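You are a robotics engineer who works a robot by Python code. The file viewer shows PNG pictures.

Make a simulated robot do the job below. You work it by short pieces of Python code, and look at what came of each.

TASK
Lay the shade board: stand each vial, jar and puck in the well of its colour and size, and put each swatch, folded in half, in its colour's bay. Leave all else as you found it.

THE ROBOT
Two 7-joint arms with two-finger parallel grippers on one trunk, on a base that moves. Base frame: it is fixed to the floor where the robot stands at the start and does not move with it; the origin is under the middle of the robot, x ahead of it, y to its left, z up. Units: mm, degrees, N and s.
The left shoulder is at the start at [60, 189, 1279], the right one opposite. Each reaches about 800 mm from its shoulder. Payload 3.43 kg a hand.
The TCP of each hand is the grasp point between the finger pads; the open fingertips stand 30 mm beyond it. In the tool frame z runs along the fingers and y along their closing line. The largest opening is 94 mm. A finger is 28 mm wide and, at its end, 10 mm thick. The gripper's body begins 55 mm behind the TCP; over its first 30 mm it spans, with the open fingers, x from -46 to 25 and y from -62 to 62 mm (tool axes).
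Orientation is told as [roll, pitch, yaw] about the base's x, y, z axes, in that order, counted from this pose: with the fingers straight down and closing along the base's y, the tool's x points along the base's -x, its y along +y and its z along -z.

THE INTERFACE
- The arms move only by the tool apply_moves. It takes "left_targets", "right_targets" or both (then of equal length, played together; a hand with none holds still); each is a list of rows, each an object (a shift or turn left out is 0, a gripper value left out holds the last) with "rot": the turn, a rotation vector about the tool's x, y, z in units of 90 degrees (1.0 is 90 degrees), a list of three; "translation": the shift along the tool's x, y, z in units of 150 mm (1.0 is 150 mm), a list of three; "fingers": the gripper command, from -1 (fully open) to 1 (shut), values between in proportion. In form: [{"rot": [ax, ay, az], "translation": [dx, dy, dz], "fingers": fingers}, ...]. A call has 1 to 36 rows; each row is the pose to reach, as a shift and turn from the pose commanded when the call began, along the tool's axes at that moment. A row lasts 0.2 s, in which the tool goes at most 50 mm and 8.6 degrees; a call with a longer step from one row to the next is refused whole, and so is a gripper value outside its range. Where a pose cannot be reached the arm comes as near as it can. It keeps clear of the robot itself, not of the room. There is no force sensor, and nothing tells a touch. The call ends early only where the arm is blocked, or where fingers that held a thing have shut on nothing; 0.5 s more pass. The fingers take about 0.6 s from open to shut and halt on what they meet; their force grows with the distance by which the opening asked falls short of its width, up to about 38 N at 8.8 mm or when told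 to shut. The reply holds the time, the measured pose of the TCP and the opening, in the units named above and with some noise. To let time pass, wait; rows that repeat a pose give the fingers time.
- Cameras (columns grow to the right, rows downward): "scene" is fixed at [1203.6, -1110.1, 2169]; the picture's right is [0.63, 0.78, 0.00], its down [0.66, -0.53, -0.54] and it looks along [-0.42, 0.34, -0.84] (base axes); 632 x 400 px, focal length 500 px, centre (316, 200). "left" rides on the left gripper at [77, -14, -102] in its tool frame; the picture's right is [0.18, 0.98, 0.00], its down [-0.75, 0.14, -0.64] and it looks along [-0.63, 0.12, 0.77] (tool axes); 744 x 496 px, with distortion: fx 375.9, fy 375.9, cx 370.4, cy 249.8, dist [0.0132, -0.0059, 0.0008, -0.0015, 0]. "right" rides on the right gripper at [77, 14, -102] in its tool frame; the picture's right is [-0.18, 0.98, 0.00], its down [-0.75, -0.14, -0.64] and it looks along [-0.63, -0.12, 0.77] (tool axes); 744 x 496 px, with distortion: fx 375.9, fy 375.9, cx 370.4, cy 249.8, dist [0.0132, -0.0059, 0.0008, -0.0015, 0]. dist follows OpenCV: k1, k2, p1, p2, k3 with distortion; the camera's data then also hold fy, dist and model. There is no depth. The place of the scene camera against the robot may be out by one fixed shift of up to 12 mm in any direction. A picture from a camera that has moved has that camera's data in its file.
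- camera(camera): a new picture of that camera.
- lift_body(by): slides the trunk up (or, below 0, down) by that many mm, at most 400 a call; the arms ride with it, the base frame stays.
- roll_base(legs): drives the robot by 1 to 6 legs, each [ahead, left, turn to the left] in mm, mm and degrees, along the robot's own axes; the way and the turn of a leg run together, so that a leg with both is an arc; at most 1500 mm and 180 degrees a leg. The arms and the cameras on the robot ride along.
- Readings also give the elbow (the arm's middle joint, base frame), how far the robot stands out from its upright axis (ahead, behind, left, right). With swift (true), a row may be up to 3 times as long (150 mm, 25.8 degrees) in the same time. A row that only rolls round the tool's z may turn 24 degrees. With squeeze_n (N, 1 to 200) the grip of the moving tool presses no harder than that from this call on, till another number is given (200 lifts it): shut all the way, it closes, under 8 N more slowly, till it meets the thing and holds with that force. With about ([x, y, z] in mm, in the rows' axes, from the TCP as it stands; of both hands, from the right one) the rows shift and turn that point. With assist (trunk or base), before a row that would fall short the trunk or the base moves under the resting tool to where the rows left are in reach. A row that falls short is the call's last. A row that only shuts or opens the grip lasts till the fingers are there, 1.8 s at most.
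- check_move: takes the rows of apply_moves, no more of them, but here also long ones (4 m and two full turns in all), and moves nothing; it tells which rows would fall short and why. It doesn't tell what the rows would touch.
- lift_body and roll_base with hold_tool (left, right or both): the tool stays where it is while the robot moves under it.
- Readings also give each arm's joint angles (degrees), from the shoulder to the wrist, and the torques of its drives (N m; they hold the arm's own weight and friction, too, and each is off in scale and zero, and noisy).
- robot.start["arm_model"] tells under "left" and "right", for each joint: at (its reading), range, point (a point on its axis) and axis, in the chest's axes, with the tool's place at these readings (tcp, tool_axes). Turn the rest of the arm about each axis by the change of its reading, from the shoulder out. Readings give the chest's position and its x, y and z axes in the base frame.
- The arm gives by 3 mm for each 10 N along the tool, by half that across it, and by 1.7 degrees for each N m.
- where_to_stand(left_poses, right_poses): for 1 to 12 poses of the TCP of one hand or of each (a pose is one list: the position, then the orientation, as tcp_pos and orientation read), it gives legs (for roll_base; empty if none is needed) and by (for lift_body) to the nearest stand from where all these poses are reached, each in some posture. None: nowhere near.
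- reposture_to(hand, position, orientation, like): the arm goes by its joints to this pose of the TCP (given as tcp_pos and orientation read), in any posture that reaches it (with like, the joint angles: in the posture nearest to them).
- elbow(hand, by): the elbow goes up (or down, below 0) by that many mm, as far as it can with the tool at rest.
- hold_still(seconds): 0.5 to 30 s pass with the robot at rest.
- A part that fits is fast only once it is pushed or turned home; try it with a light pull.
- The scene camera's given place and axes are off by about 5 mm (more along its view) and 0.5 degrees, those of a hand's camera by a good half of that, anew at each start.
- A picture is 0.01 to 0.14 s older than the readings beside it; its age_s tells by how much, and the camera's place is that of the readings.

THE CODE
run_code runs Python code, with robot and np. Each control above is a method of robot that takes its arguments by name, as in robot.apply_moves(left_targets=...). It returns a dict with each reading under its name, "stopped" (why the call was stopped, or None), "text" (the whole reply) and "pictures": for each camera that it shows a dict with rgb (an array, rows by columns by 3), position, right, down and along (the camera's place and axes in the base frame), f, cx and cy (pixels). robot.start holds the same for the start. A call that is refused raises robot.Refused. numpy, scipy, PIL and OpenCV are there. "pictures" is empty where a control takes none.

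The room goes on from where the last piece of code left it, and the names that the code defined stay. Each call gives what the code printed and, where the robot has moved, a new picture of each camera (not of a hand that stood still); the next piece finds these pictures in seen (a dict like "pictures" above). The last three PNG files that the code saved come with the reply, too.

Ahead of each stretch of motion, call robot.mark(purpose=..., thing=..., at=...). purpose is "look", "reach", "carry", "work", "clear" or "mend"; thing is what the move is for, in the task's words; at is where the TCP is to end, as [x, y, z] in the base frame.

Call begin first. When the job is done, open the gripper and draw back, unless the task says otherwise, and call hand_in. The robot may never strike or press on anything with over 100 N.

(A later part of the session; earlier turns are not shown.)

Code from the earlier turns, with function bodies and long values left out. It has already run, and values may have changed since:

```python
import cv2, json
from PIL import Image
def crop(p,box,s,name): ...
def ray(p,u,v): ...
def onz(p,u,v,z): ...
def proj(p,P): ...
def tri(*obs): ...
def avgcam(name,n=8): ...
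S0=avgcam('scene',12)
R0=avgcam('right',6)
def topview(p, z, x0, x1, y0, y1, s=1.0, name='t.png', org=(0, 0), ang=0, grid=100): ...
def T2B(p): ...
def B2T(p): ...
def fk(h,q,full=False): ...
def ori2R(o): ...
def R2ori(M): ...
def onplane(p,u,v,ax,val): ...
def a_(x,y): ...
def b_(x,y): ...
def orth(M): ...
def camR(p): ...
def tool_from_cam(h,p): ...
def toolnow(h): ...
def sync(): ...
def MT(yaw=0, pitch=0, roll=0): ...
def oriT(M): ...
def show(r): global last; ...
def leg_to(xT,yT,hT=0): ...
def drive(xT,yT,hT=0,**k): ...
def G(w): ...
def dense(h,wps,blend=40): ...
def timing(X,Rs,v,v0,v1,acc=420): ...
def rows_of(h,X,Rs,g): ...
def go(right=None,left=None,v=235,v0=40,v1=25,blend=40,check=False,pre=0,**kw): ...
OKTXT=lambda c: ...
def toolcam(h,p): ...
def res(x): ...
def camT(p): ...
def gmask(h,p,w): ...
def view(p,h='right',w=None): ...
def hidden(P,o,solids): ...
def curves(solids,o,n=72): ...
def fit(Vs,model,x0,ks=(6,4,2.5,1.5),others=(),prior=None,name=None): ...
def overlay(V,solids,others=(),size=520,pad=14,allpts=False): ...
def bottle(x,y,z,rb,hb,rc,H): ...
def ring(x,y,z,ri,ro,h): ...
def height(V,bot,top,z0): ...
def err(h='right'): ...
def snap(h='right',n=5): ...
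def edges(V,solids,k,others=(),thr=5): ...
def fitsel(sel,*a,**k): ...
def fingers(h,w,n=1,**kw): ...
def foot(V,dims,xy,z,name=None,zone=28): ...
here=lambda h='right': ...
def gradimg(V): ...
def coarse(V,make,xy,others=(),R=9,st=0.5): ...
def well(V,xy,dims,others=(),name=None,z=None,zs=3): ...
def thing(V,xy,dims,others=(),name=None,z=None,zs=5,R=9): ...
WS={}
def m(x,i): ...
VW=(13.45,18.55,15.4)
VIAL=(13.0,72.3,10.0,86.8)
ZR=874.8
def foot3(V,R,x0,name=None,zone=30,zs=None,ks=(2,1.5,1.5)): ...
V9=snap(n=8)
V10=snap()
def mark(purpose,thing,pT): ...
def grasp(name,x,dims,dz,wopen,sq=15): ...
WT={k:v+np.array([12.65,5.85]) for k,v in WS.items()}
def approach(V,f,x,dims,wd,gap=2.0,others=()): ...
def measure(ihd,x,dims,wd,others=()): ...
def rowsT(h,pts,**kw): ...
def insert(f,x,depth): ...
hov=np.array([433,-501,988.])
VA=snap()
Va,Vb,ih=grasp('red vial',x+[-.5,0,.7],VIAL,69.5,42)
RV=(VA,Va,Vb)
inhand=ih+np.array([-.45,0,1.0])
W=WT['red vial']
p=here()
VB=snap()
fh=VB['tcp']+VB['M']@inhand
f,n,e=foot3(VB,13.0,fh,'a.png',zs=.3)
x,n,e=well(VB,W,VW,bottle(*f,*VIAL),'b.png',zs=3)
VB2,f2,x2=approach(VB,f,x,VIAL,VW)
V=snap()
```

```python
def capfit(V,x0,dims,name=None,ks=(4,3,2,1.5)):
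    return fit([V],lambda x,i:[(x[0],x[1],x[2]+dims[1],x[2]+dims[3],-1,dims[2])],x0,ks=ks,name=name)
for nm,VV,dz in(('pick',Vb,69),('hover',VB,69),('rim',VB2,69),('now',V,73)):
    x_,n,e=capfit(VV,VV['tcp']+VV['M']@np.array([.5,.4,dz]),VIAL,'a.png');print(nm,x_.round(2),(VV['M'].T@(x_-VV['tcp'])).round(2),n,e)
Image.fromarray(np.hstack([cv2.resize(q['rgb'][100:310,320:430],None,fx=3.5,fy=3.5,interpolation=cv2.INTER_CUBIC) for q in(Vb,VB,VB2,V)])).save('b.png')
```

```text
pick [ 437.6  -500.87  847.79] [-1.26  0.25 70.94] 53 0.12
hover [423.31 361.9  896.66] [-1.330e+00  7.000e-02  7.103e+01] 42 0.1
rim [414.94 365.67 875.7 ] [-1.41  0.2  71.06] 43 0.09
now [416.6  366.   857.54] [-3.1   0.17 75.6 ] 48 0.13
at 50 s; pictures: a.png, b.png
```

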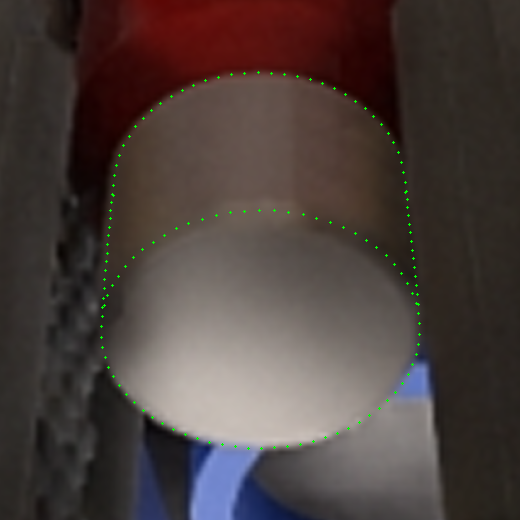

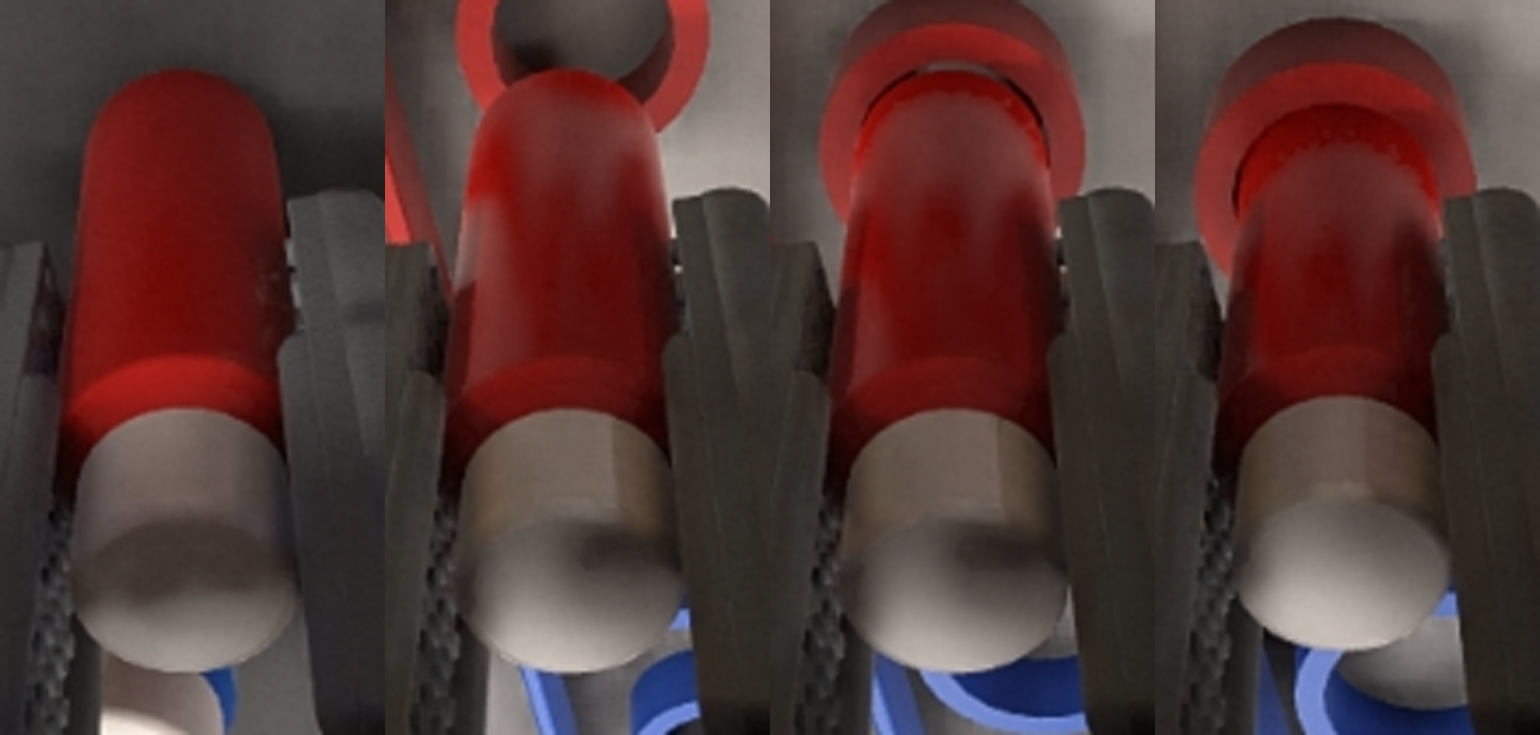

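```python
mark('clear','red vial',here());r=fingers('right',46)
p=here();hov=np.array([65,-601,988.]);mark('reach','blue vial',hov)
r=go(right=[((p[0],p[1],1015),),((400,-330,1015),),((hov[0],hov[1],1010),MT(-10),54),(hov,)],blend=[28,200,16])
VA=snap()
x,n,e=thing(VA,hov[:2],VIAL,name='a.png');print(x.round(2),n,e,err())
```

```text
t 50.6 stopped: None
  left [ 245.7  662.6 1109.7] [ 0.1  0.2 39.9] w 93.9 q [69.0, 29.5, 11.8, 102.3, -0.4, 36.4, -29.1]
  right [414.  366.1 929.6] [ 0.  -0.1  0.1] w 46.0 q [-55.7, 78.7, 9.5, 41.0, 0.0, 50.6, 55.8]
  base [ 44.4 100.6] 0.5 chest z 1278.1
t 57.4 stopped: None
  left [ 244.5  661.2 1110.3] [ 0.1  0.1 39.9] w 93.9 q [69.1, 29.2, 13.1, 101.0, -0.3, 36.8, -29.3]
  right [  65.4 -601.2  987.6] [  0.1  -0.3 -10. ] w 52.1 q [94.9, 59.9, 16.2, 59.8, 0.5, 44.2, -85.0]
  base [ 44.4 100.6] 0.5 chest z 1278.3
[  66.2  -601.5   848.14] 224 0.24 [-0.23411229 -0.75124677 -1.15765947]
at 57 s; pictures: scene, right, a.png
```

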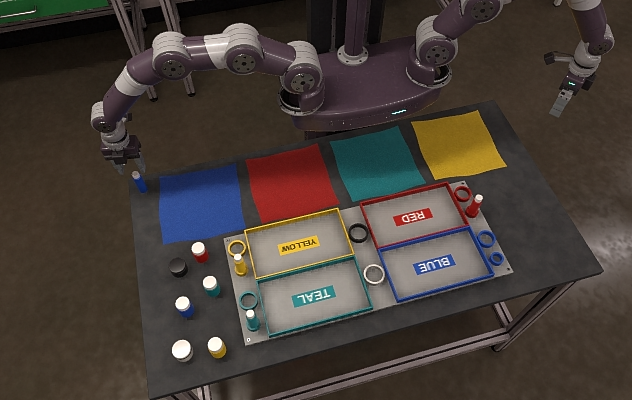

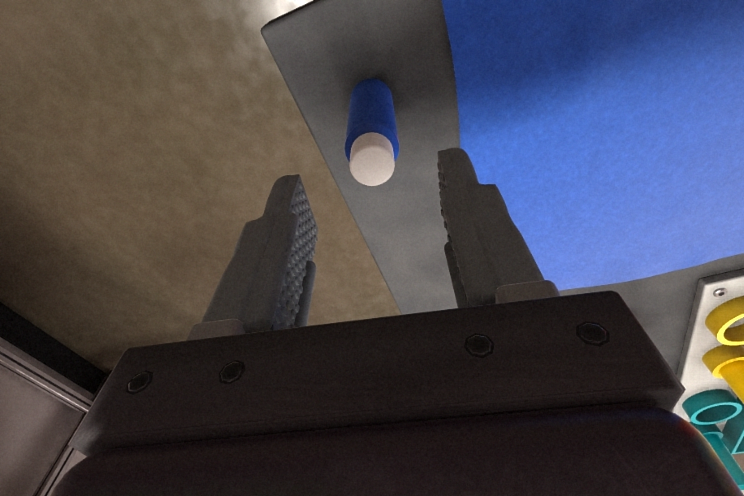

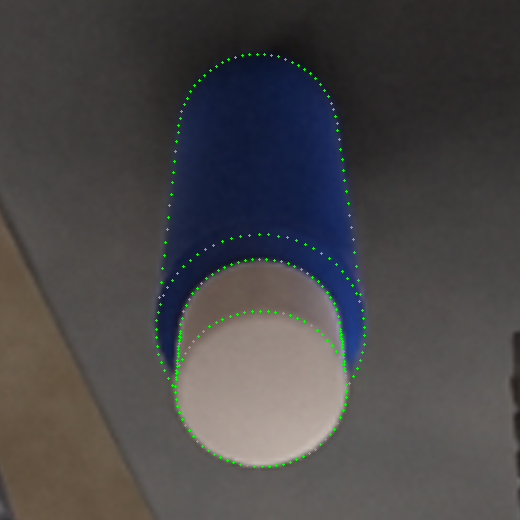

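```python
print([ (z,onz(R0,512,12,z).round()[:2],onz(R0,530,10,z).round()[:2]) for z in (0,100,200)])
print([ (z,onz(S0,288,135,z).round()[:2]) for z in (0,100,200)])
Va,Vb,ih=grasp('blue vial',x+[-.5,0,.7],VIAL,69.5,42)
inhand=ih+np.array([-.45,0,1.0])
for k in('red vial','red jar','blue vial','blue jar'): WT[k]=WS[k]+np.array([3.0,9.6])+(np.array([0.5,1.5]) if 'blue' in k else 0)
W=WT['blue vial'];p=here();mark('carry','blue vial',[*W,859.4+71])
r=go(right=[((p[0],p[1],1040),),((380,-330,1040),),((W[0],W[1]-1-180,1020),MT(0)),((W[0],W[1]-1-180,ZR+30+71),)],blend=[40,150,30])
```

```text
[(0, array([ 233., -174.]), array([ 237., -125.])), (100, array([ 213., -203.]), array([ 217., -159.])), (200, array([ 194., -233.]), array([ 197., -192.]))]
[(0, array([-321.,  -89.])), (100, array([-251., -136.])), (200, array([-180., -183.]))]
t 58.7 stopped: None
  left [ 244.4  660.9 1110.4] [ 0.1  0.1 39.9] w 93.9 q [69.1, 29.2, 13.1, 101.0, -0.3, 36.8, -29.3]
  right [  66.7 -601.4  917.9] [  0.1  -0.2 -10. ] w 42.2 q [94.7, 70.7, 15.9, 52.8, 0.3, 40.7, -84.7]
  base [ 44.4 100.6] 0.5 chest z 1278.3
before [  64.92 -600.95  849.83] [ 1.57  0.61 67.45] 190 0.28
t 59.9 stopped: None
  left [ 244.4  661.1 1110.3] [ 0.1  0.1 39.9] w 93.9 q [69.1, 29.2, 13.1, 101.0, -0.3, 36.8, -29.3]
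  right [  66.4 -601.4  918.2] [ -0.   -0.2 -10. ] w 25.5 q [94.7, 70.6, 15.9, 52.8, 0.3, 40.7, -84.7]
  base [ 44.4 100.6] 0.5 chest z 1278.3
after [  64.84 -600.94  850.06] [ 1.4   0.75 67.55] 73 0.18
t 66.3 stopped: None
  left [ 245.8  662.9 1109.3] [ 0.1  0.2 39.9] w 93.9 q [69.2, 28.9, 13.1, 101.3, -0.3, 36.7, -29.3]
  right [578.3 187.6 976.3] [-0.1  0.1  0. ] w 25.5 q [-30.1, 70.1, 11.2, 46.9, 0.0, 51.8, 30.3]
  base [ 44.4 100.6] 0.5 chest z 1278.4
at 66 s; pictures: scene, right, a.png
```

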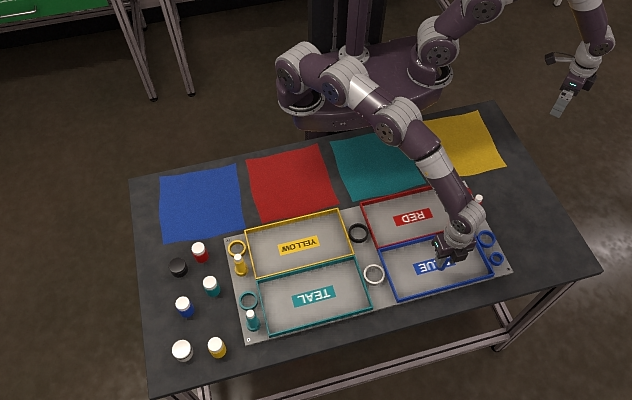

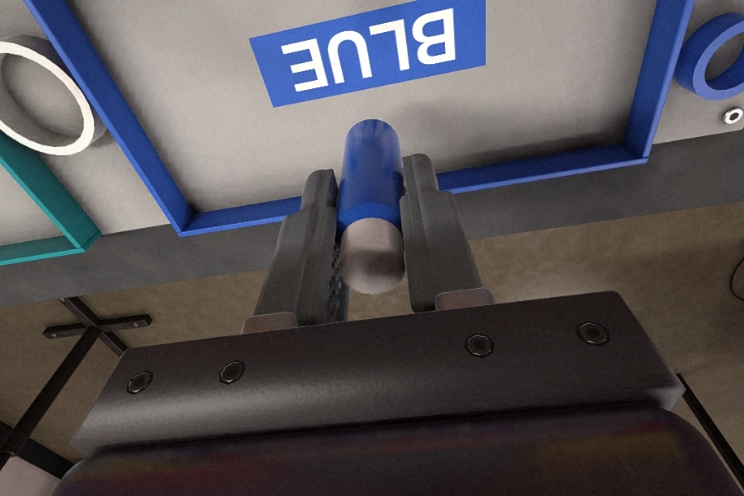

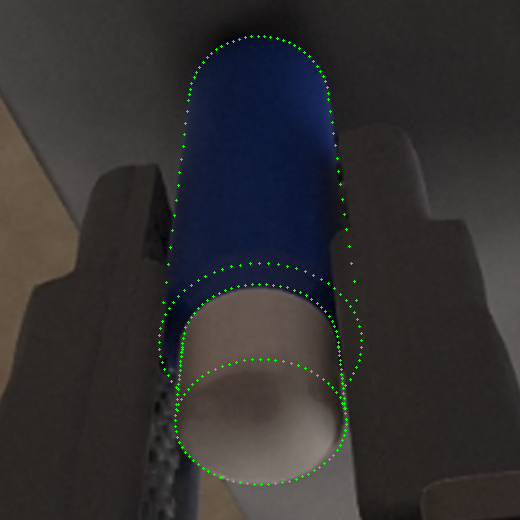

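```python
Vbay=snap()
r=drive(44.4,280.6,0.5)
VB=snap();fh=VB['tcp']+VB['M']@inhand
f,n,e=foot3(VB,13.0,fh,'a.png',zs=.3);print('foot',f.round(2),n,e,'pred',fh.round(2))
x,n,e=well(VB,W,VW,bottle(*f,*VIAL),'b.png',zs=3);print('well',x.round(2),n,e)
for VV in(Vb,VB):
    x_,n,e=capfit(VV,VV['tcp']+VV['M']@np.array([0,.4,69]),VIAL);print((VV['M'].T@(x_-VV['tcp'])).round(2),n,e)
```

```text
t 68.4 stopped: None
  left [ 246.6  844.4 1108.1] [-0.   0.3 39.9] w 93.9 q [69.2, 29.0, 13.1, 101.2, -0.3, 36.7, -29.3]
  right [578.5 368.5 976.2] [-0.1  0.   0. ] w 25.5 q [-30.1, 69.7, 11.4, 47.3, 0.1, 51.4, 30.3]
  base [ 47.2 278.5] 0.3 chest z 1278.3
foot [576.64 368.53 907.08] 37 0.1 pred [576.82 368.49 907.09]
well [580.27 369.04 875.26] 159 0.11
[-0.19  0.12 69.21] 43 0.1
[-0.85  0.33 69.54] 52 0.19
at 68 s; pictures: scene, right, left, a.png, b.png
```

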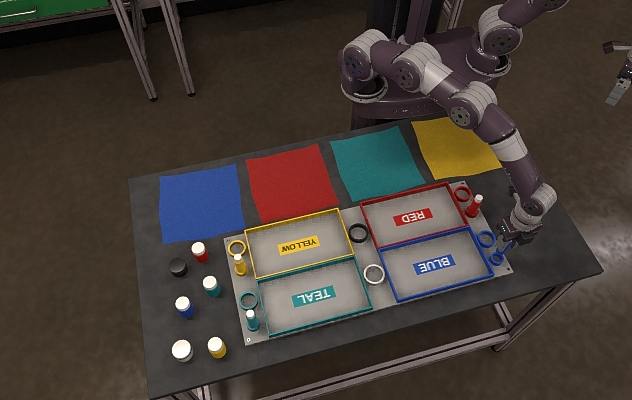

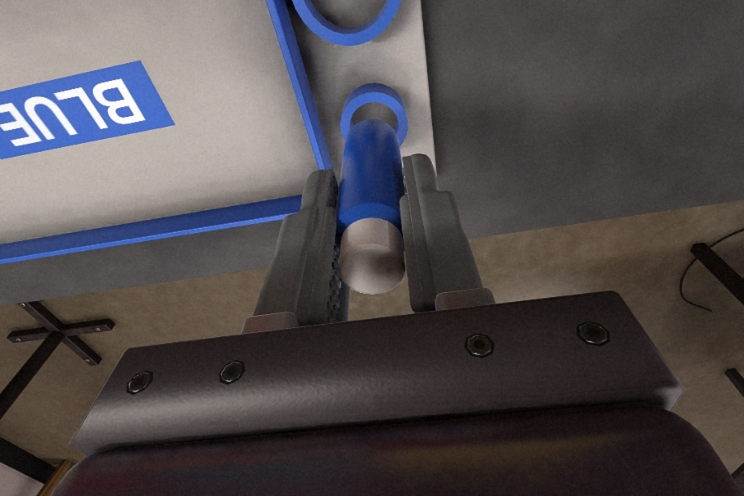

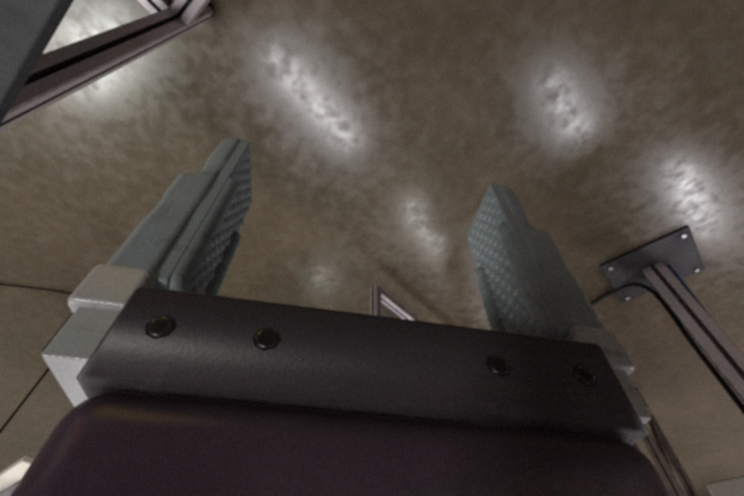

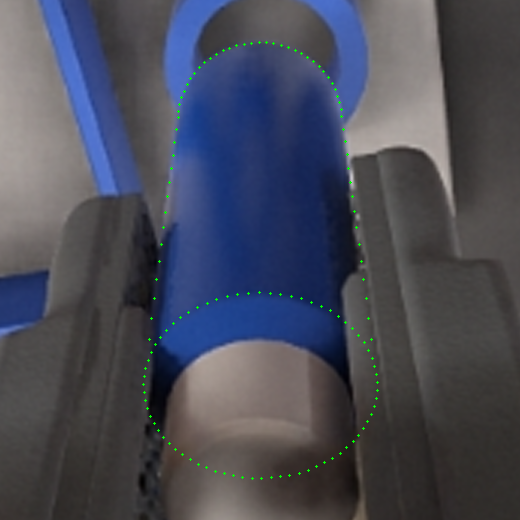

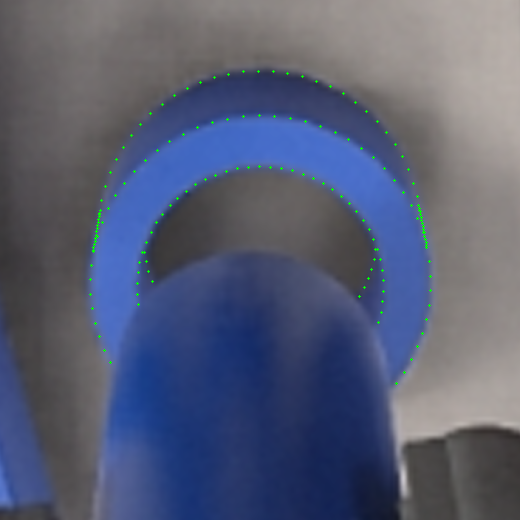

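```python
VB2,f2,x2=approach(VB,f,x,VIAL,VW)
if np.linalg.norm((f2-x2)[:2])<2 and np.linalg.norm(x2-x)<1.5: ok=insert(f2,x2,15.4)
V=snap();crop(V,(300,90,450,310),4,'c.png')
x_,n,e=capfit(V,V['tcp']+V['M']@np.array([0,.4,70]),VIAL);print(x_.round(2),(V['M'].T@(x_-V['tcp'])).round(2),n,e)
```

```text
t 69.2 stopped: None
  left [ 246.8  842.4 1109.2] [ 0.1  0.2 39.9] w 93.9 q [69.2, 28.9, 13.1, 101.3, -0.3, 36.7, -29.3]
  right [581.7 367.1 946.2] [-0.   0.1 -0. ] w 25.5 q [-29.9, 75.9, 10.0, 42.7, 0.1, 51.4, 30.1]
  base [ 47.2 278.4] 0.3 chest z 1278.5
foot [580.25 367.43 877.09] 36 0.11 pred [580.16 367.41 877.07]
well [580.21 368.83 875.23] 134 0.14 offset [ 0.04 -1.4   1.85] err [-0.03 -1.72 -0.19]
t 70.5 stopped: None
  left [ 246.7  842.6 1109.1] [ 0.1  0.2 39.9] w 93.9 q [69.2, 29.0, 13.1, 101.3, -0.3, 36.7, -29.3]
  right [581.8 368.5 941.2] [0. 0. 0.] w 25.5 q [-30.0, 77.1, 9.6, 41.8, 0.1, 51.4, 30.2]
  base [ 47.2 278.4] 0.3 chest z 1278.5
entry [ 0.04 -0.08  0.72] [0.07, -18.48, -10.55, -4.92, 0.07, 0.12, 0.03]
t 71.5 stopped: None
  left [ 246.8  842.7 1109.1] [ 0.1  0.2 39.9] w 93.9 q [69.2, 29.0, 13.1, 101.3, -0.3, 36.7, -29.3]
  right [582.1 369.1 928.7] [0. 0. 0.] w 25.5 q [-30.1, 79.5, 9.1, 40.1, 0.0, 51.2, 30.3]
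  base [ 47.2 278.4] 0.3 chest z 1278.5
floor [0.06 0.27 0.09] [0.27, -19.51, -10.12, -4.42, 0.21, 0.12, -0.05]
[582.18 368.55 858.62] [-0.75  0.25 69.45] 51 0.16
at 72 s; pictures: scene, right, a.png, b.png, c.png
```

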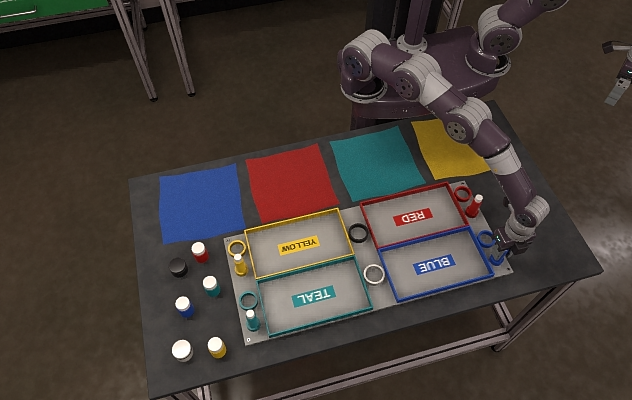

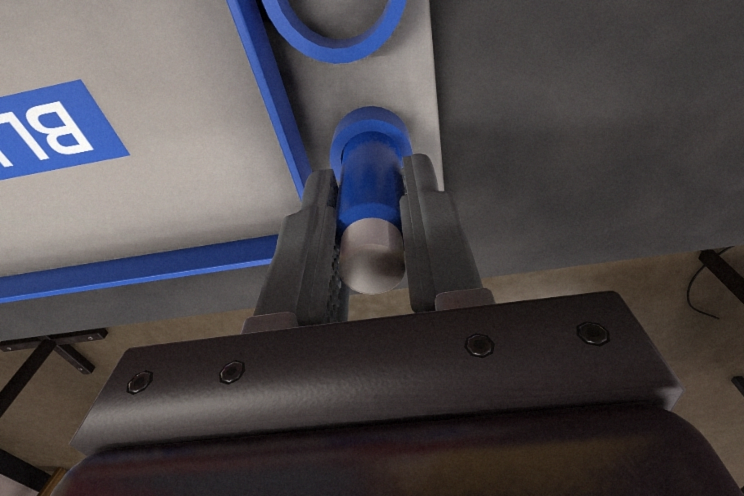

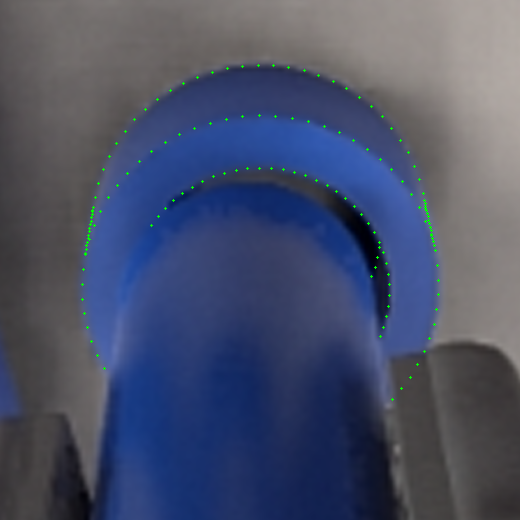

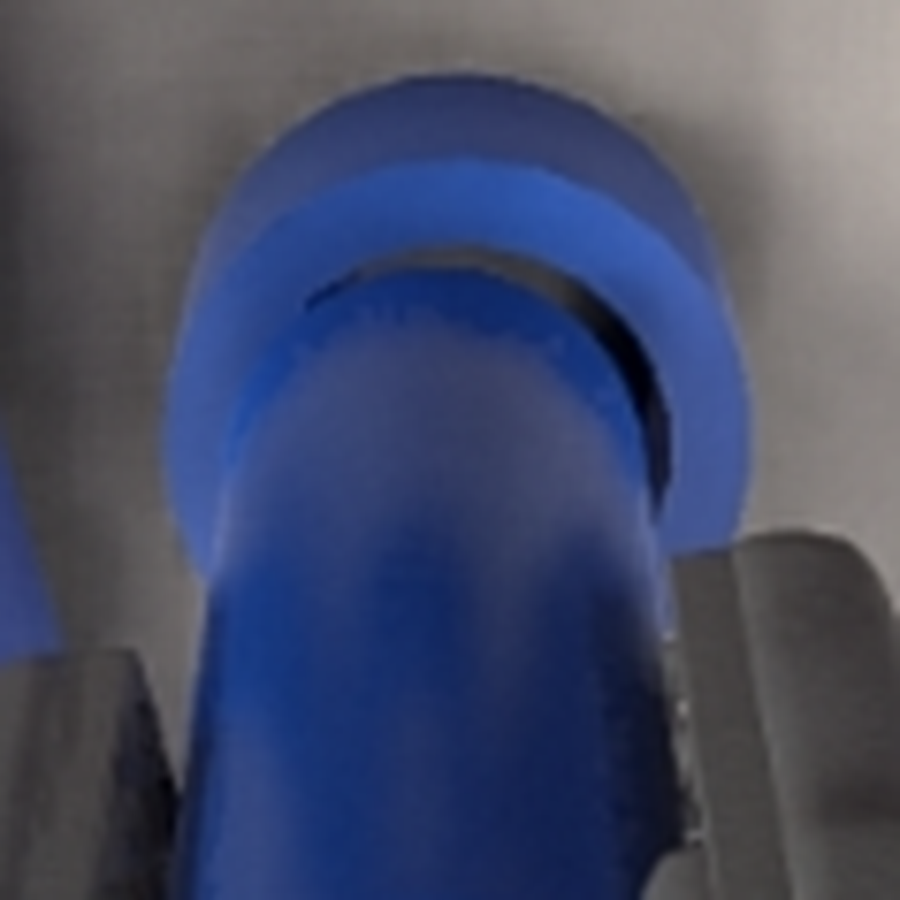

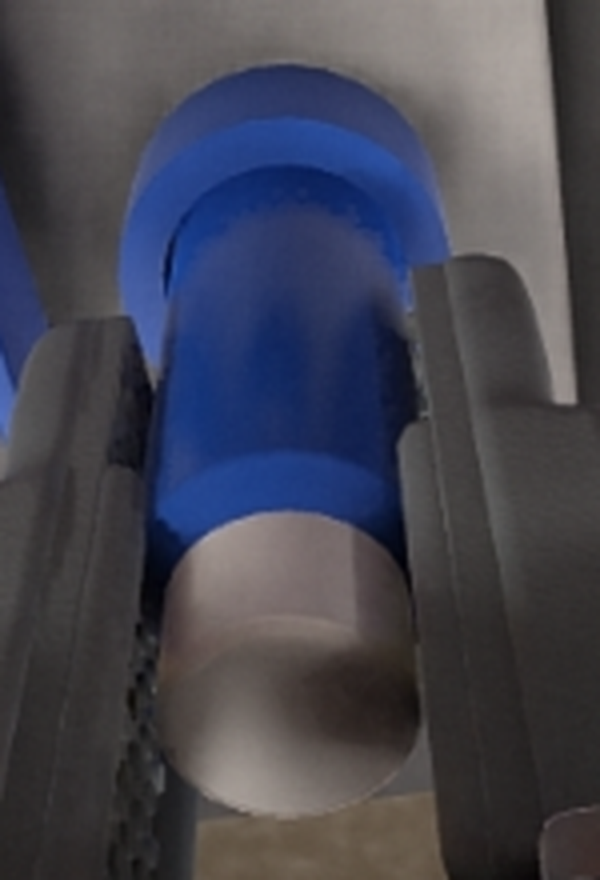

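```python
mark('clear','blue vial',here());r=fingers('right',46)
p=here();hov=np.array([500,-517,1005.]);mark('reach','blue jar',hov)
r=go(right=[((p[0],p[1],1015),),((hov[0],hov[1]+218,1005),MT(0),64)],blend=[28])
r=drive(47,60,0.3)
VA=snap()
JAR=(19.8,44,17.9,57.8)
x,n,e=thing(VA,hov[:2],JAR,name='a.png',z=849.5);print(x.round(2),n,e,err())
```

```text
t 72.1 stopped: None
  left [ 246.7  842.7 1109.1] [ 0.1  0.2 39.9] w 93.9 q [69.2, 29.0, 13.1, 101.3, -0.3, 36.7, -29.3]
  right [581.9 369.5 928.6] [-0.1  0.   0. ] w 46.4 q [-30.1, 79.7, 8.9, 39.9, 0.0, 51.4, 30.4]
  base [ 47.2 278.4] 0.3 chest z 1278.5
t 77.1 stopped: None
  left [ 246.8  841.5 1109.7] [ 0.2  0.2 39.9] w 93.9 q [69.2, 28.4, 14.7, 99.9, -0.3, 37.0, -29.3]
  right [ 502.2 -299.9 1003.9] [ 0.1 -0.2 -0. ] w 64.2 q [45.0, 71.1, 4.3, 49.6, 0.3, 54.8, -44.9]
  base [ 47.2 278.4] 0.3 chest z 1278.3
t 79.3 stopped: None
  left [ 245.9  620.2 1110.5] [ 0.2  0.2 39.8] w 93.9 q [69.1, 28.4, 14.7, 100.0, -0.3, 37.0, -29.3]
  right [ 501.  -520.9 1002.9] [ 0.2 -0.2  0. ] w 64.2 q [45.0, 71.0, 4.4, 49.7, 0.3, 54.7, -45.0]
  base [45.3 62.9] 0.4 chest z 1278.5
[ 500.52 -514.91  849.32] 228 0.18 [0. 0. 0.]
at 79 s; pictures: scene, right, left, a.png
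```

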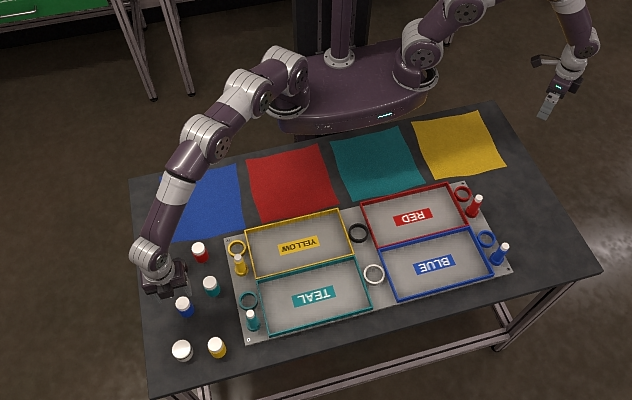

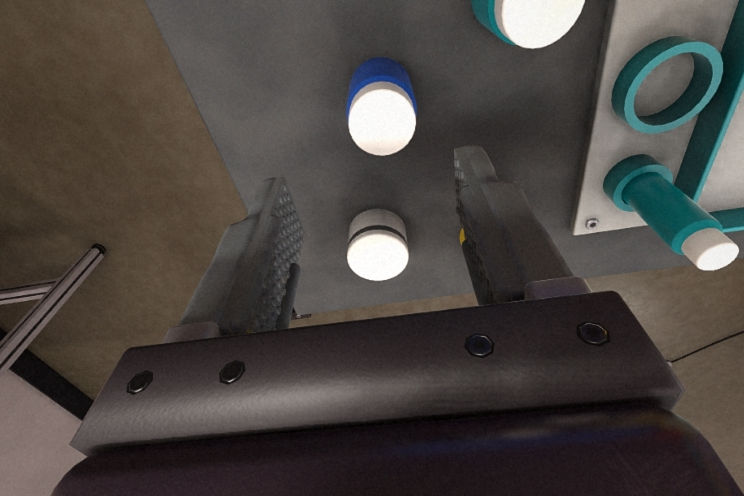

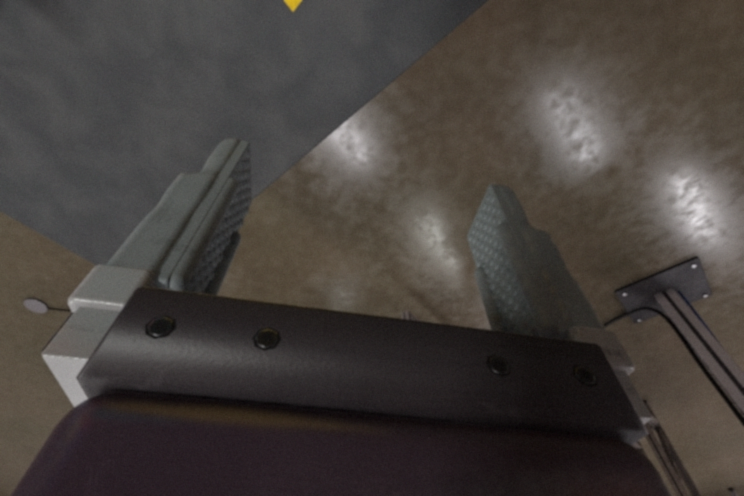

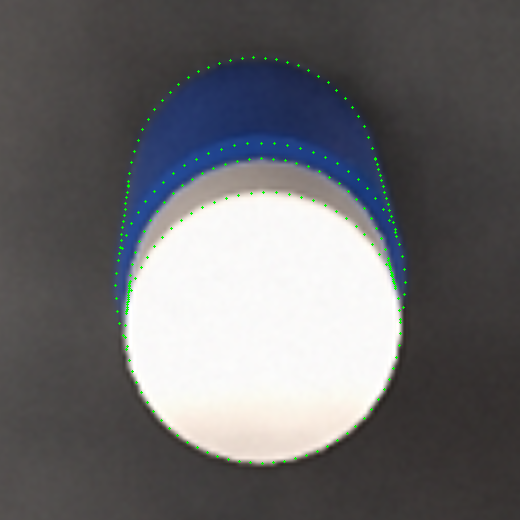

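```python
Va,Vb,ih=grasp('blue jar',x,JAR,53.5,57)
BJ=(VA,Va,Vb)
zt=849.5
for VV in(VA,Va,Vb):
    xx,n,e=fit([VV],lambda v,i:[(v[0],v[1],zt,zt+41.5,-1,v[2]),(v[0],v[1],zt+v[3],zt+v[5],-1,v[4])],[*x[:2],19.8,44.5,17.9,57.8],ks=(2.5,2,1.5,1.5),name='b.png');print(xx.round(2),n,e)
    xx,n,e=fitsel(lambda P:P[:,2]<zt+20,[VV],lambda v,i:[(v[0],v[1],zt,zt+41.5,-1,v[2])],[*x[:2],19.8],ks=(2.5,2,1.5,1.5));print('   foot',xx.round(2),n,e)
crop(Va,(290,120,460,320),5,'c.png')
```

```text
t 80.6 stopped: None
  left [ 245.5  621.8 1110. ] [ 0.2  0.2 39.9] w 93.9 q [69.2, 28.4, 14.7, 100.0, -0.3, 37.0, -29.3]
  right [ 500.1 -514.8  903.9] [ 0.2 -0.3  0. ] w 58.5 q [44.7, 86.9, 3.2, 38.7, 0.5, 51.0, -44.8]
  base [45.2 63. ] 0.4 chest z 1278.5
before [ 499.42 -515.5   849.21] [ 0.58 -0.47 54.11] 199 0.29
t 82.2 stopped: None
  left [ 245.7  621.9 1109.9] [ 0.2  0.2 39.9] w 93.9 q [69.2, 28.4, 14.7, 99.9, -0.3, 37.0, -29.3]
  right [ 500.8 -514.4  904.3] [ 0.2 -0.1  0. ] w 38.8 q [44.6, 87.3, 2.9, 38.3, 0.3, 51.6, -44.6]
  base [45.2 63. ] 0.4 chest z 1278.4
after [ 499.49 -514.33  849.22] [ 0.78  0.53 54.46] 97 0.16
[ 500.62 -514.91   20.02   44.04   17.94   57.28] 234 0.13
   foot [ 501.21 -514.74   20.11] 47 0.04
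[ 498.55 -515.33   19.64   45.39   17.81   58.42] 224 0.21
   foot [ 499.85 -515.3    20.11] 47 0.08
[ 499.67 -514.35   20.     43.88   18.11   57.1 ] 103 0.1
   foot [ 499.76 -514.33   20.05] 34 0.05
at 82 s; pictures: scene, right, a.png, b.png, c.png
```

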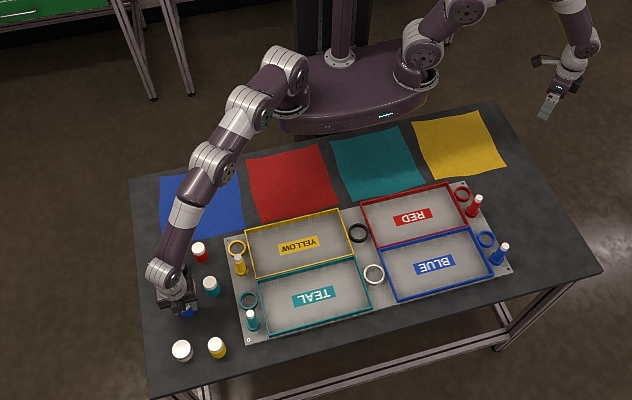

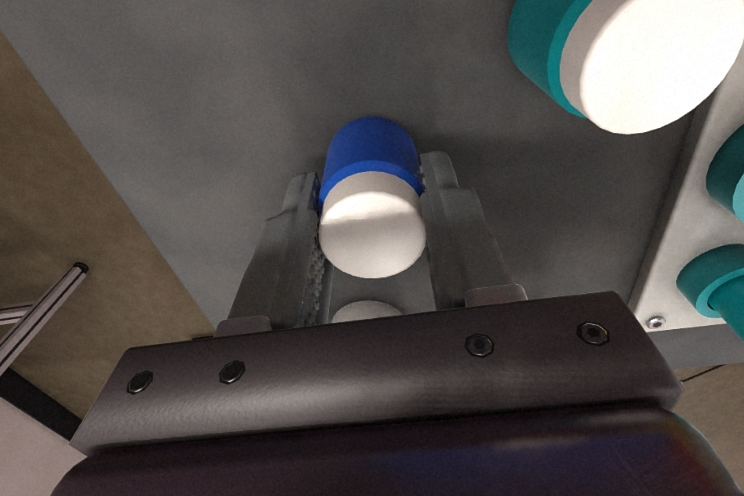

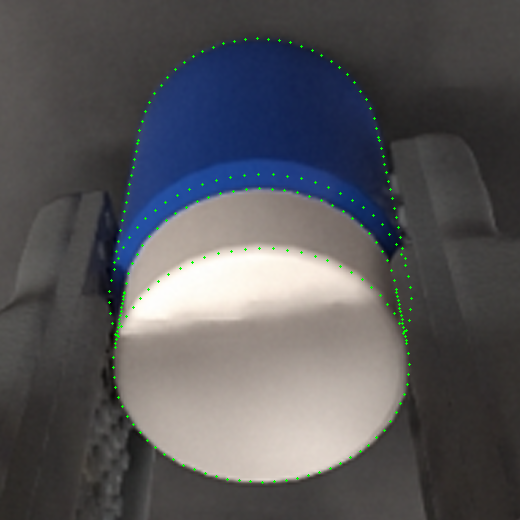

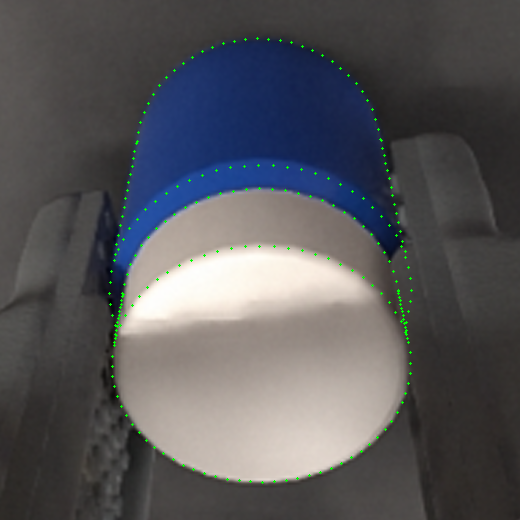

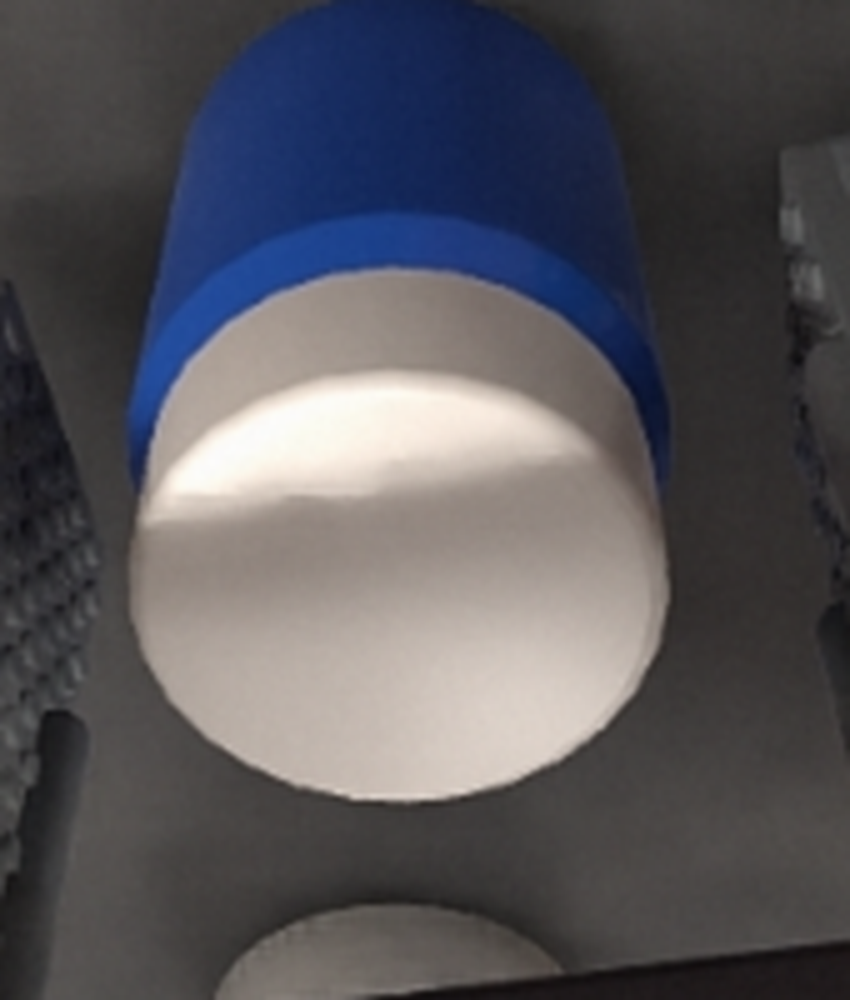

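```python
for VV,xy,z in((V10,(358,-348),874.8),(V9,(358,-348),874.8),(V,(513.5,369),875.2),(VA,(524,-347),874.0),(RV[0],(526,-350),874.0)):
    c=coarse(VV,lambda a,b:ring(a,b,z,20.4,25.4,15.4),xy,R=7)
    xx,n,e=fit([VV],lambda v,i:ring(v[0],v[1],z,v[2],v[3],v[4]),[*c,20.4,25.4,15.4],ks=(2,1.5,1.5),name='a.png');print(xx.round(2),n,e)
print(x2)
```

```text
[ 357.65 -348.19   20.42   25.53   15.51] 96 0.12
[ 357.65 -348.17   20.4    25.51   15.34] 90 0.1
[513.54 368.41  20.4   25.47  15.86] 86 0.09
[ 525.93 -345.04   20.67   25.84   15.85] 235 0.17
[ 526.65 -345.86   20.75   25.99   15.81] 203 0.11
[580.20527757 368.83193274 875.23376729]
at 82 s; pictures: a.png
```

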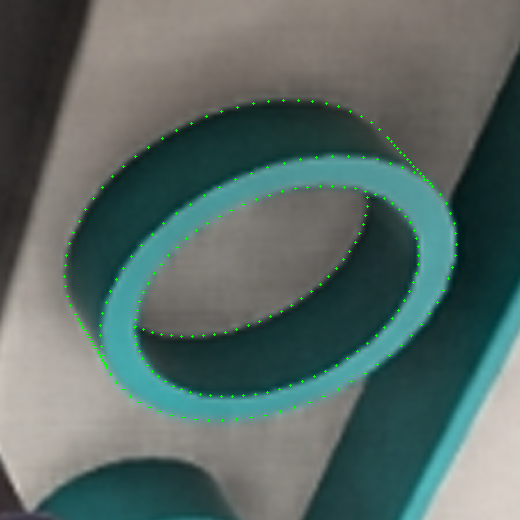

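```python
JW=(20.42,25.5,15.5);JAR=(20.05,42.5,18.0,57.3)
inhand=Vb['M'].T@(np.array([499.76,-514.33,849.5])-Vb['tcp']);print(inhand)
W=np.array([513.5,368.4]);p=here();mark('carry','blue jar',[*W,859.4+54])
r=go(right=[((p[0],p[1],1020),),((W[0]+1,W[1]-1-132,1020),MT(0)),((W[0]+1,W[1]-1-132,ZR+28+54),)],blend=[30,50])
r=drive(45.2,195,0.4)
def hovermeasure(W,dims,wd,z=None):
    VB=snap();fh=VB['tcp']+VB['M']@inhand
    f,n,e=foot3(VB,dims[0],fh,'a.png',zs=.3);print('foot',f.round(2),n,e,'pred',fh.round(2))
    xx,n,e=fitsel(lambda P:P[:,2]<fh[2]+20,[VB],lambda v,i:[(v[0],v[1],fh[2],fh[2]+41.5,-1,v[2])],[*f[:2],dims[0]],ks=(1.5,1.5));print('   free radius',xx.round(2),n,e)
    x,n,e=well(VB,W,wd,bottle(*f,*dims),'b.png',zs=3,z=z);print('well',x.round(2),n,e)
    return VB,f,x
VB,f,x=hovermeasure(W,JAR,JW)
```

```text
[ 0.5064863   0.53013843 54.17736037]
t 87.1 stopped: None
  left [ 245.3  623.3 1109.1] [ 0.1  0.2 39.9] w 93.9 q [69.1, 28.1, 14.8, 100.3, -0.3, 36.9, -29.3]
  right [513.7 238.  957.1] [ 0.  -0.2  0.1] w 38.8 q [-41.7, 74.1, 8.4, 46.9, 0.0, 50.3, 41.9]
  base [45.2 63. ] 0.4 chest z 1278.4
t 88.9 stopped: None
  left [ 245.6  756.1 1108.2] [-0.   0.3 39.9] w 93.9 q [69.2, 28.2, 14.7, 100.2, -0.3, 36.9, -29.3]
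  right [513.7 371.4 956.2] [-0.3  0.   0.1] w 38.8 q [-41.9, 74.9, 7.9, 46.1, -0.2, 51.1, 42.1]
  base [ 47.1 192.2] 0.2 chest z 1278.3
foot [511.92 371.37 901.42] 31 0.11 pred [512.54 371.08 901.44]
   free radius [511.49 371.35  19.68] 35 0.14
well [512.32 367.8  874.53] 146 0.12
at 89 s; pictures: scene, right, left, a.png, b.png
```

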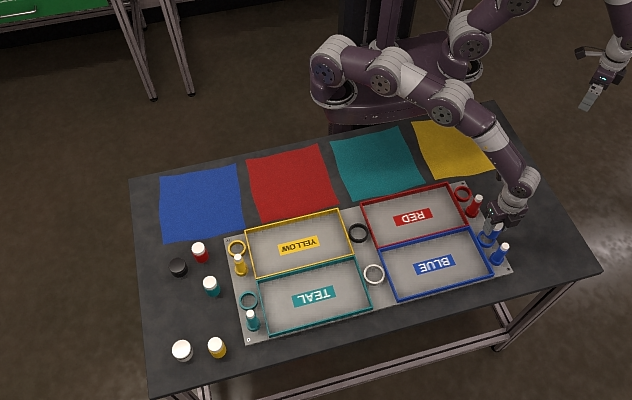

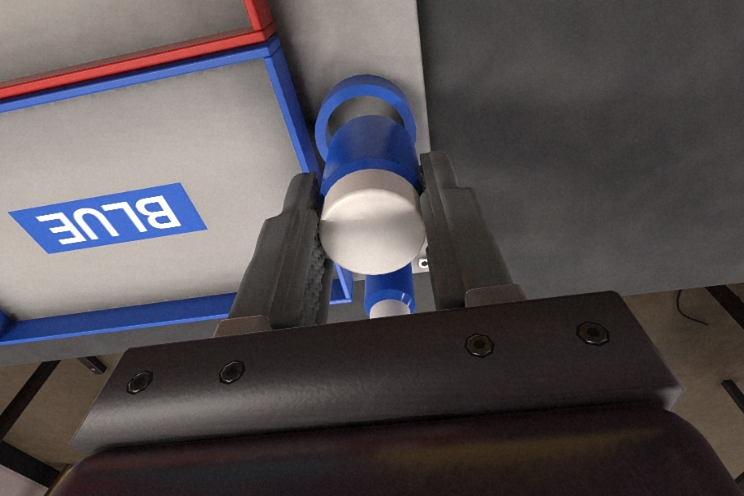

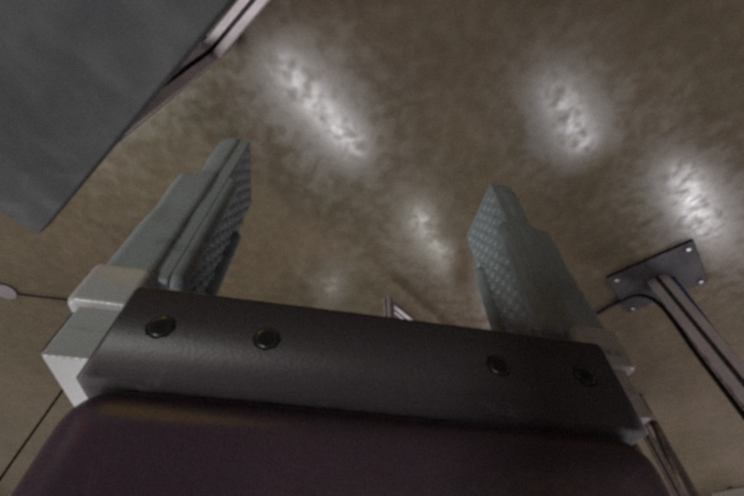

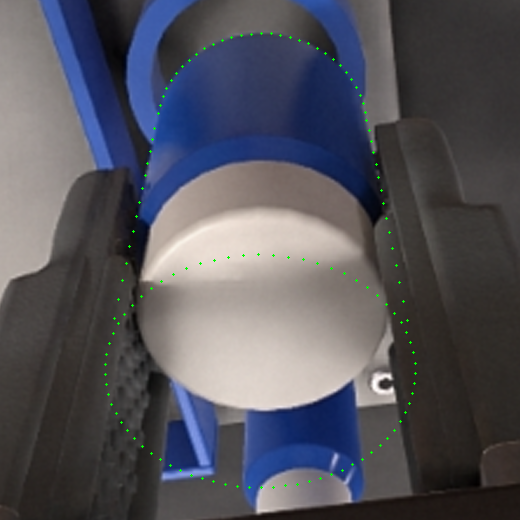

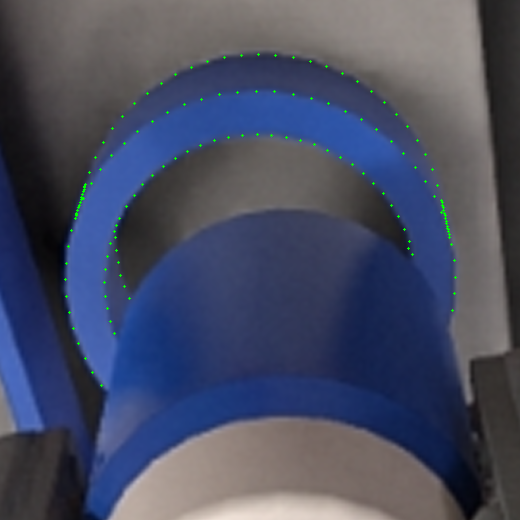

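```python
def seat(VV,dims,x0,name=None):
    x_,n,e=fitsel(lambda P:np.abs(P[:,2]-P[:,2].min()-dims[1])>.01,[VV],lambda v,i:bottle(*v,*dims),VV['tcp']+VV['M']@x0,ks=(3,2,1.5,1.5),name=name)
    return (VV['M'].T@(x_-VV['tcp'])).round(2),n,e
for VV in(Vb,VB):
    x_,n,e=capfit(VV,VV['tcp']+VV['M']@inhand,(20,44,18.05,57.3));print('cap',(VV['M'].T@(x_-VV['tcp'])).round(2),n,e)
    print('all',seat(VV,JAR,inhand,'a.png'))
Image.fromarray(np.hstack([cv2.resize(q['rgb'][100:290,300:450],None,fx=5,fy=5,interpolation=cv2.INTER_CUBIC) for q in(Vb,VB)])).save('b.png')
```

```text
cap [ 0.76  0.51 54.16] 62 0.13
all (array([ 0.5 ,  0.51, 54.39]), 75, 0.16)
cap [ 0.39  0.94 56.35] 63 0.12
all (array([ 0.45,  0.75, 56.23]), 80, 0.23)
at 89 s; pictures: a.png, b.png
```

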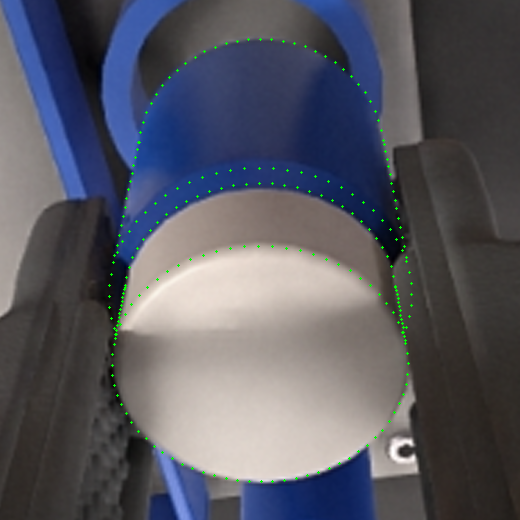

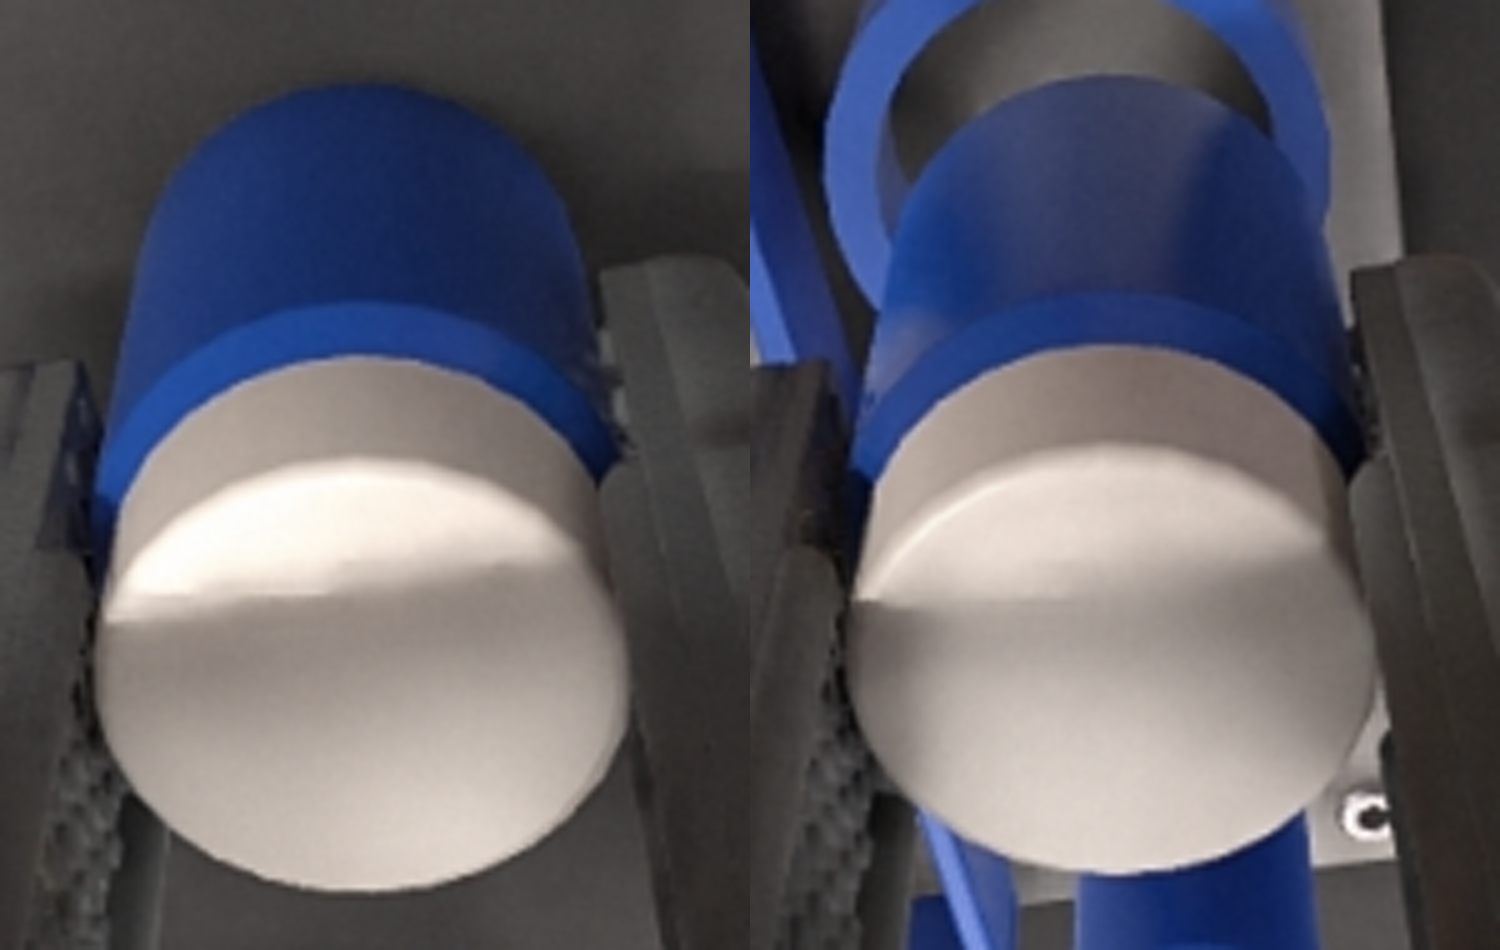

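```python
inhand=inhand+np.array([-.05,.25,1.9])
VB,f,x=hovermeasure(W,JAR,JW)
VB2,f2,x2=approach(VB,f,x,JAR,JW,gap=2.5)
print(seat(VB2,JAR,inhand))
```

```text
foot [512.56 371.18 899.53] 33 0.13 pred [512.59 371.32 899.54]
   free radius [512.41 371.17  19.93] 35 0.17
well [512.32 367.8  874.53] 146 0.13
t 90.3 stopped: None
  left [ 246.   754.4 1109.1] [ 0.1  0.2 39.9] w 93.9 q [69.1, 28.1, 14.8, 100.2, -0.3, 36.9, -29.2]
  right [513.6 365.6 934.6] [-0.2  0.   0.1] w 38.8 q [-41.5, 77.6, 8.1, 44.7, -0.1, 49.6, 41.8]
  base [ 47.1 192.2] 0.2 chest z 1278.5
foot [512.57 365.47 877.95] 31 0.13 pred [512.51 365.38 877.97]
well [512.44 367.54 874.96] 119 0.13 offset [ 0.12 -2.07  3.  ] err [ 0.22 -2.51  0.94]
(array([ 0.35,  0.76, 56.32]), 78, 0.18)
at 90 s; pictures: scene, right, a.png, b.png
```

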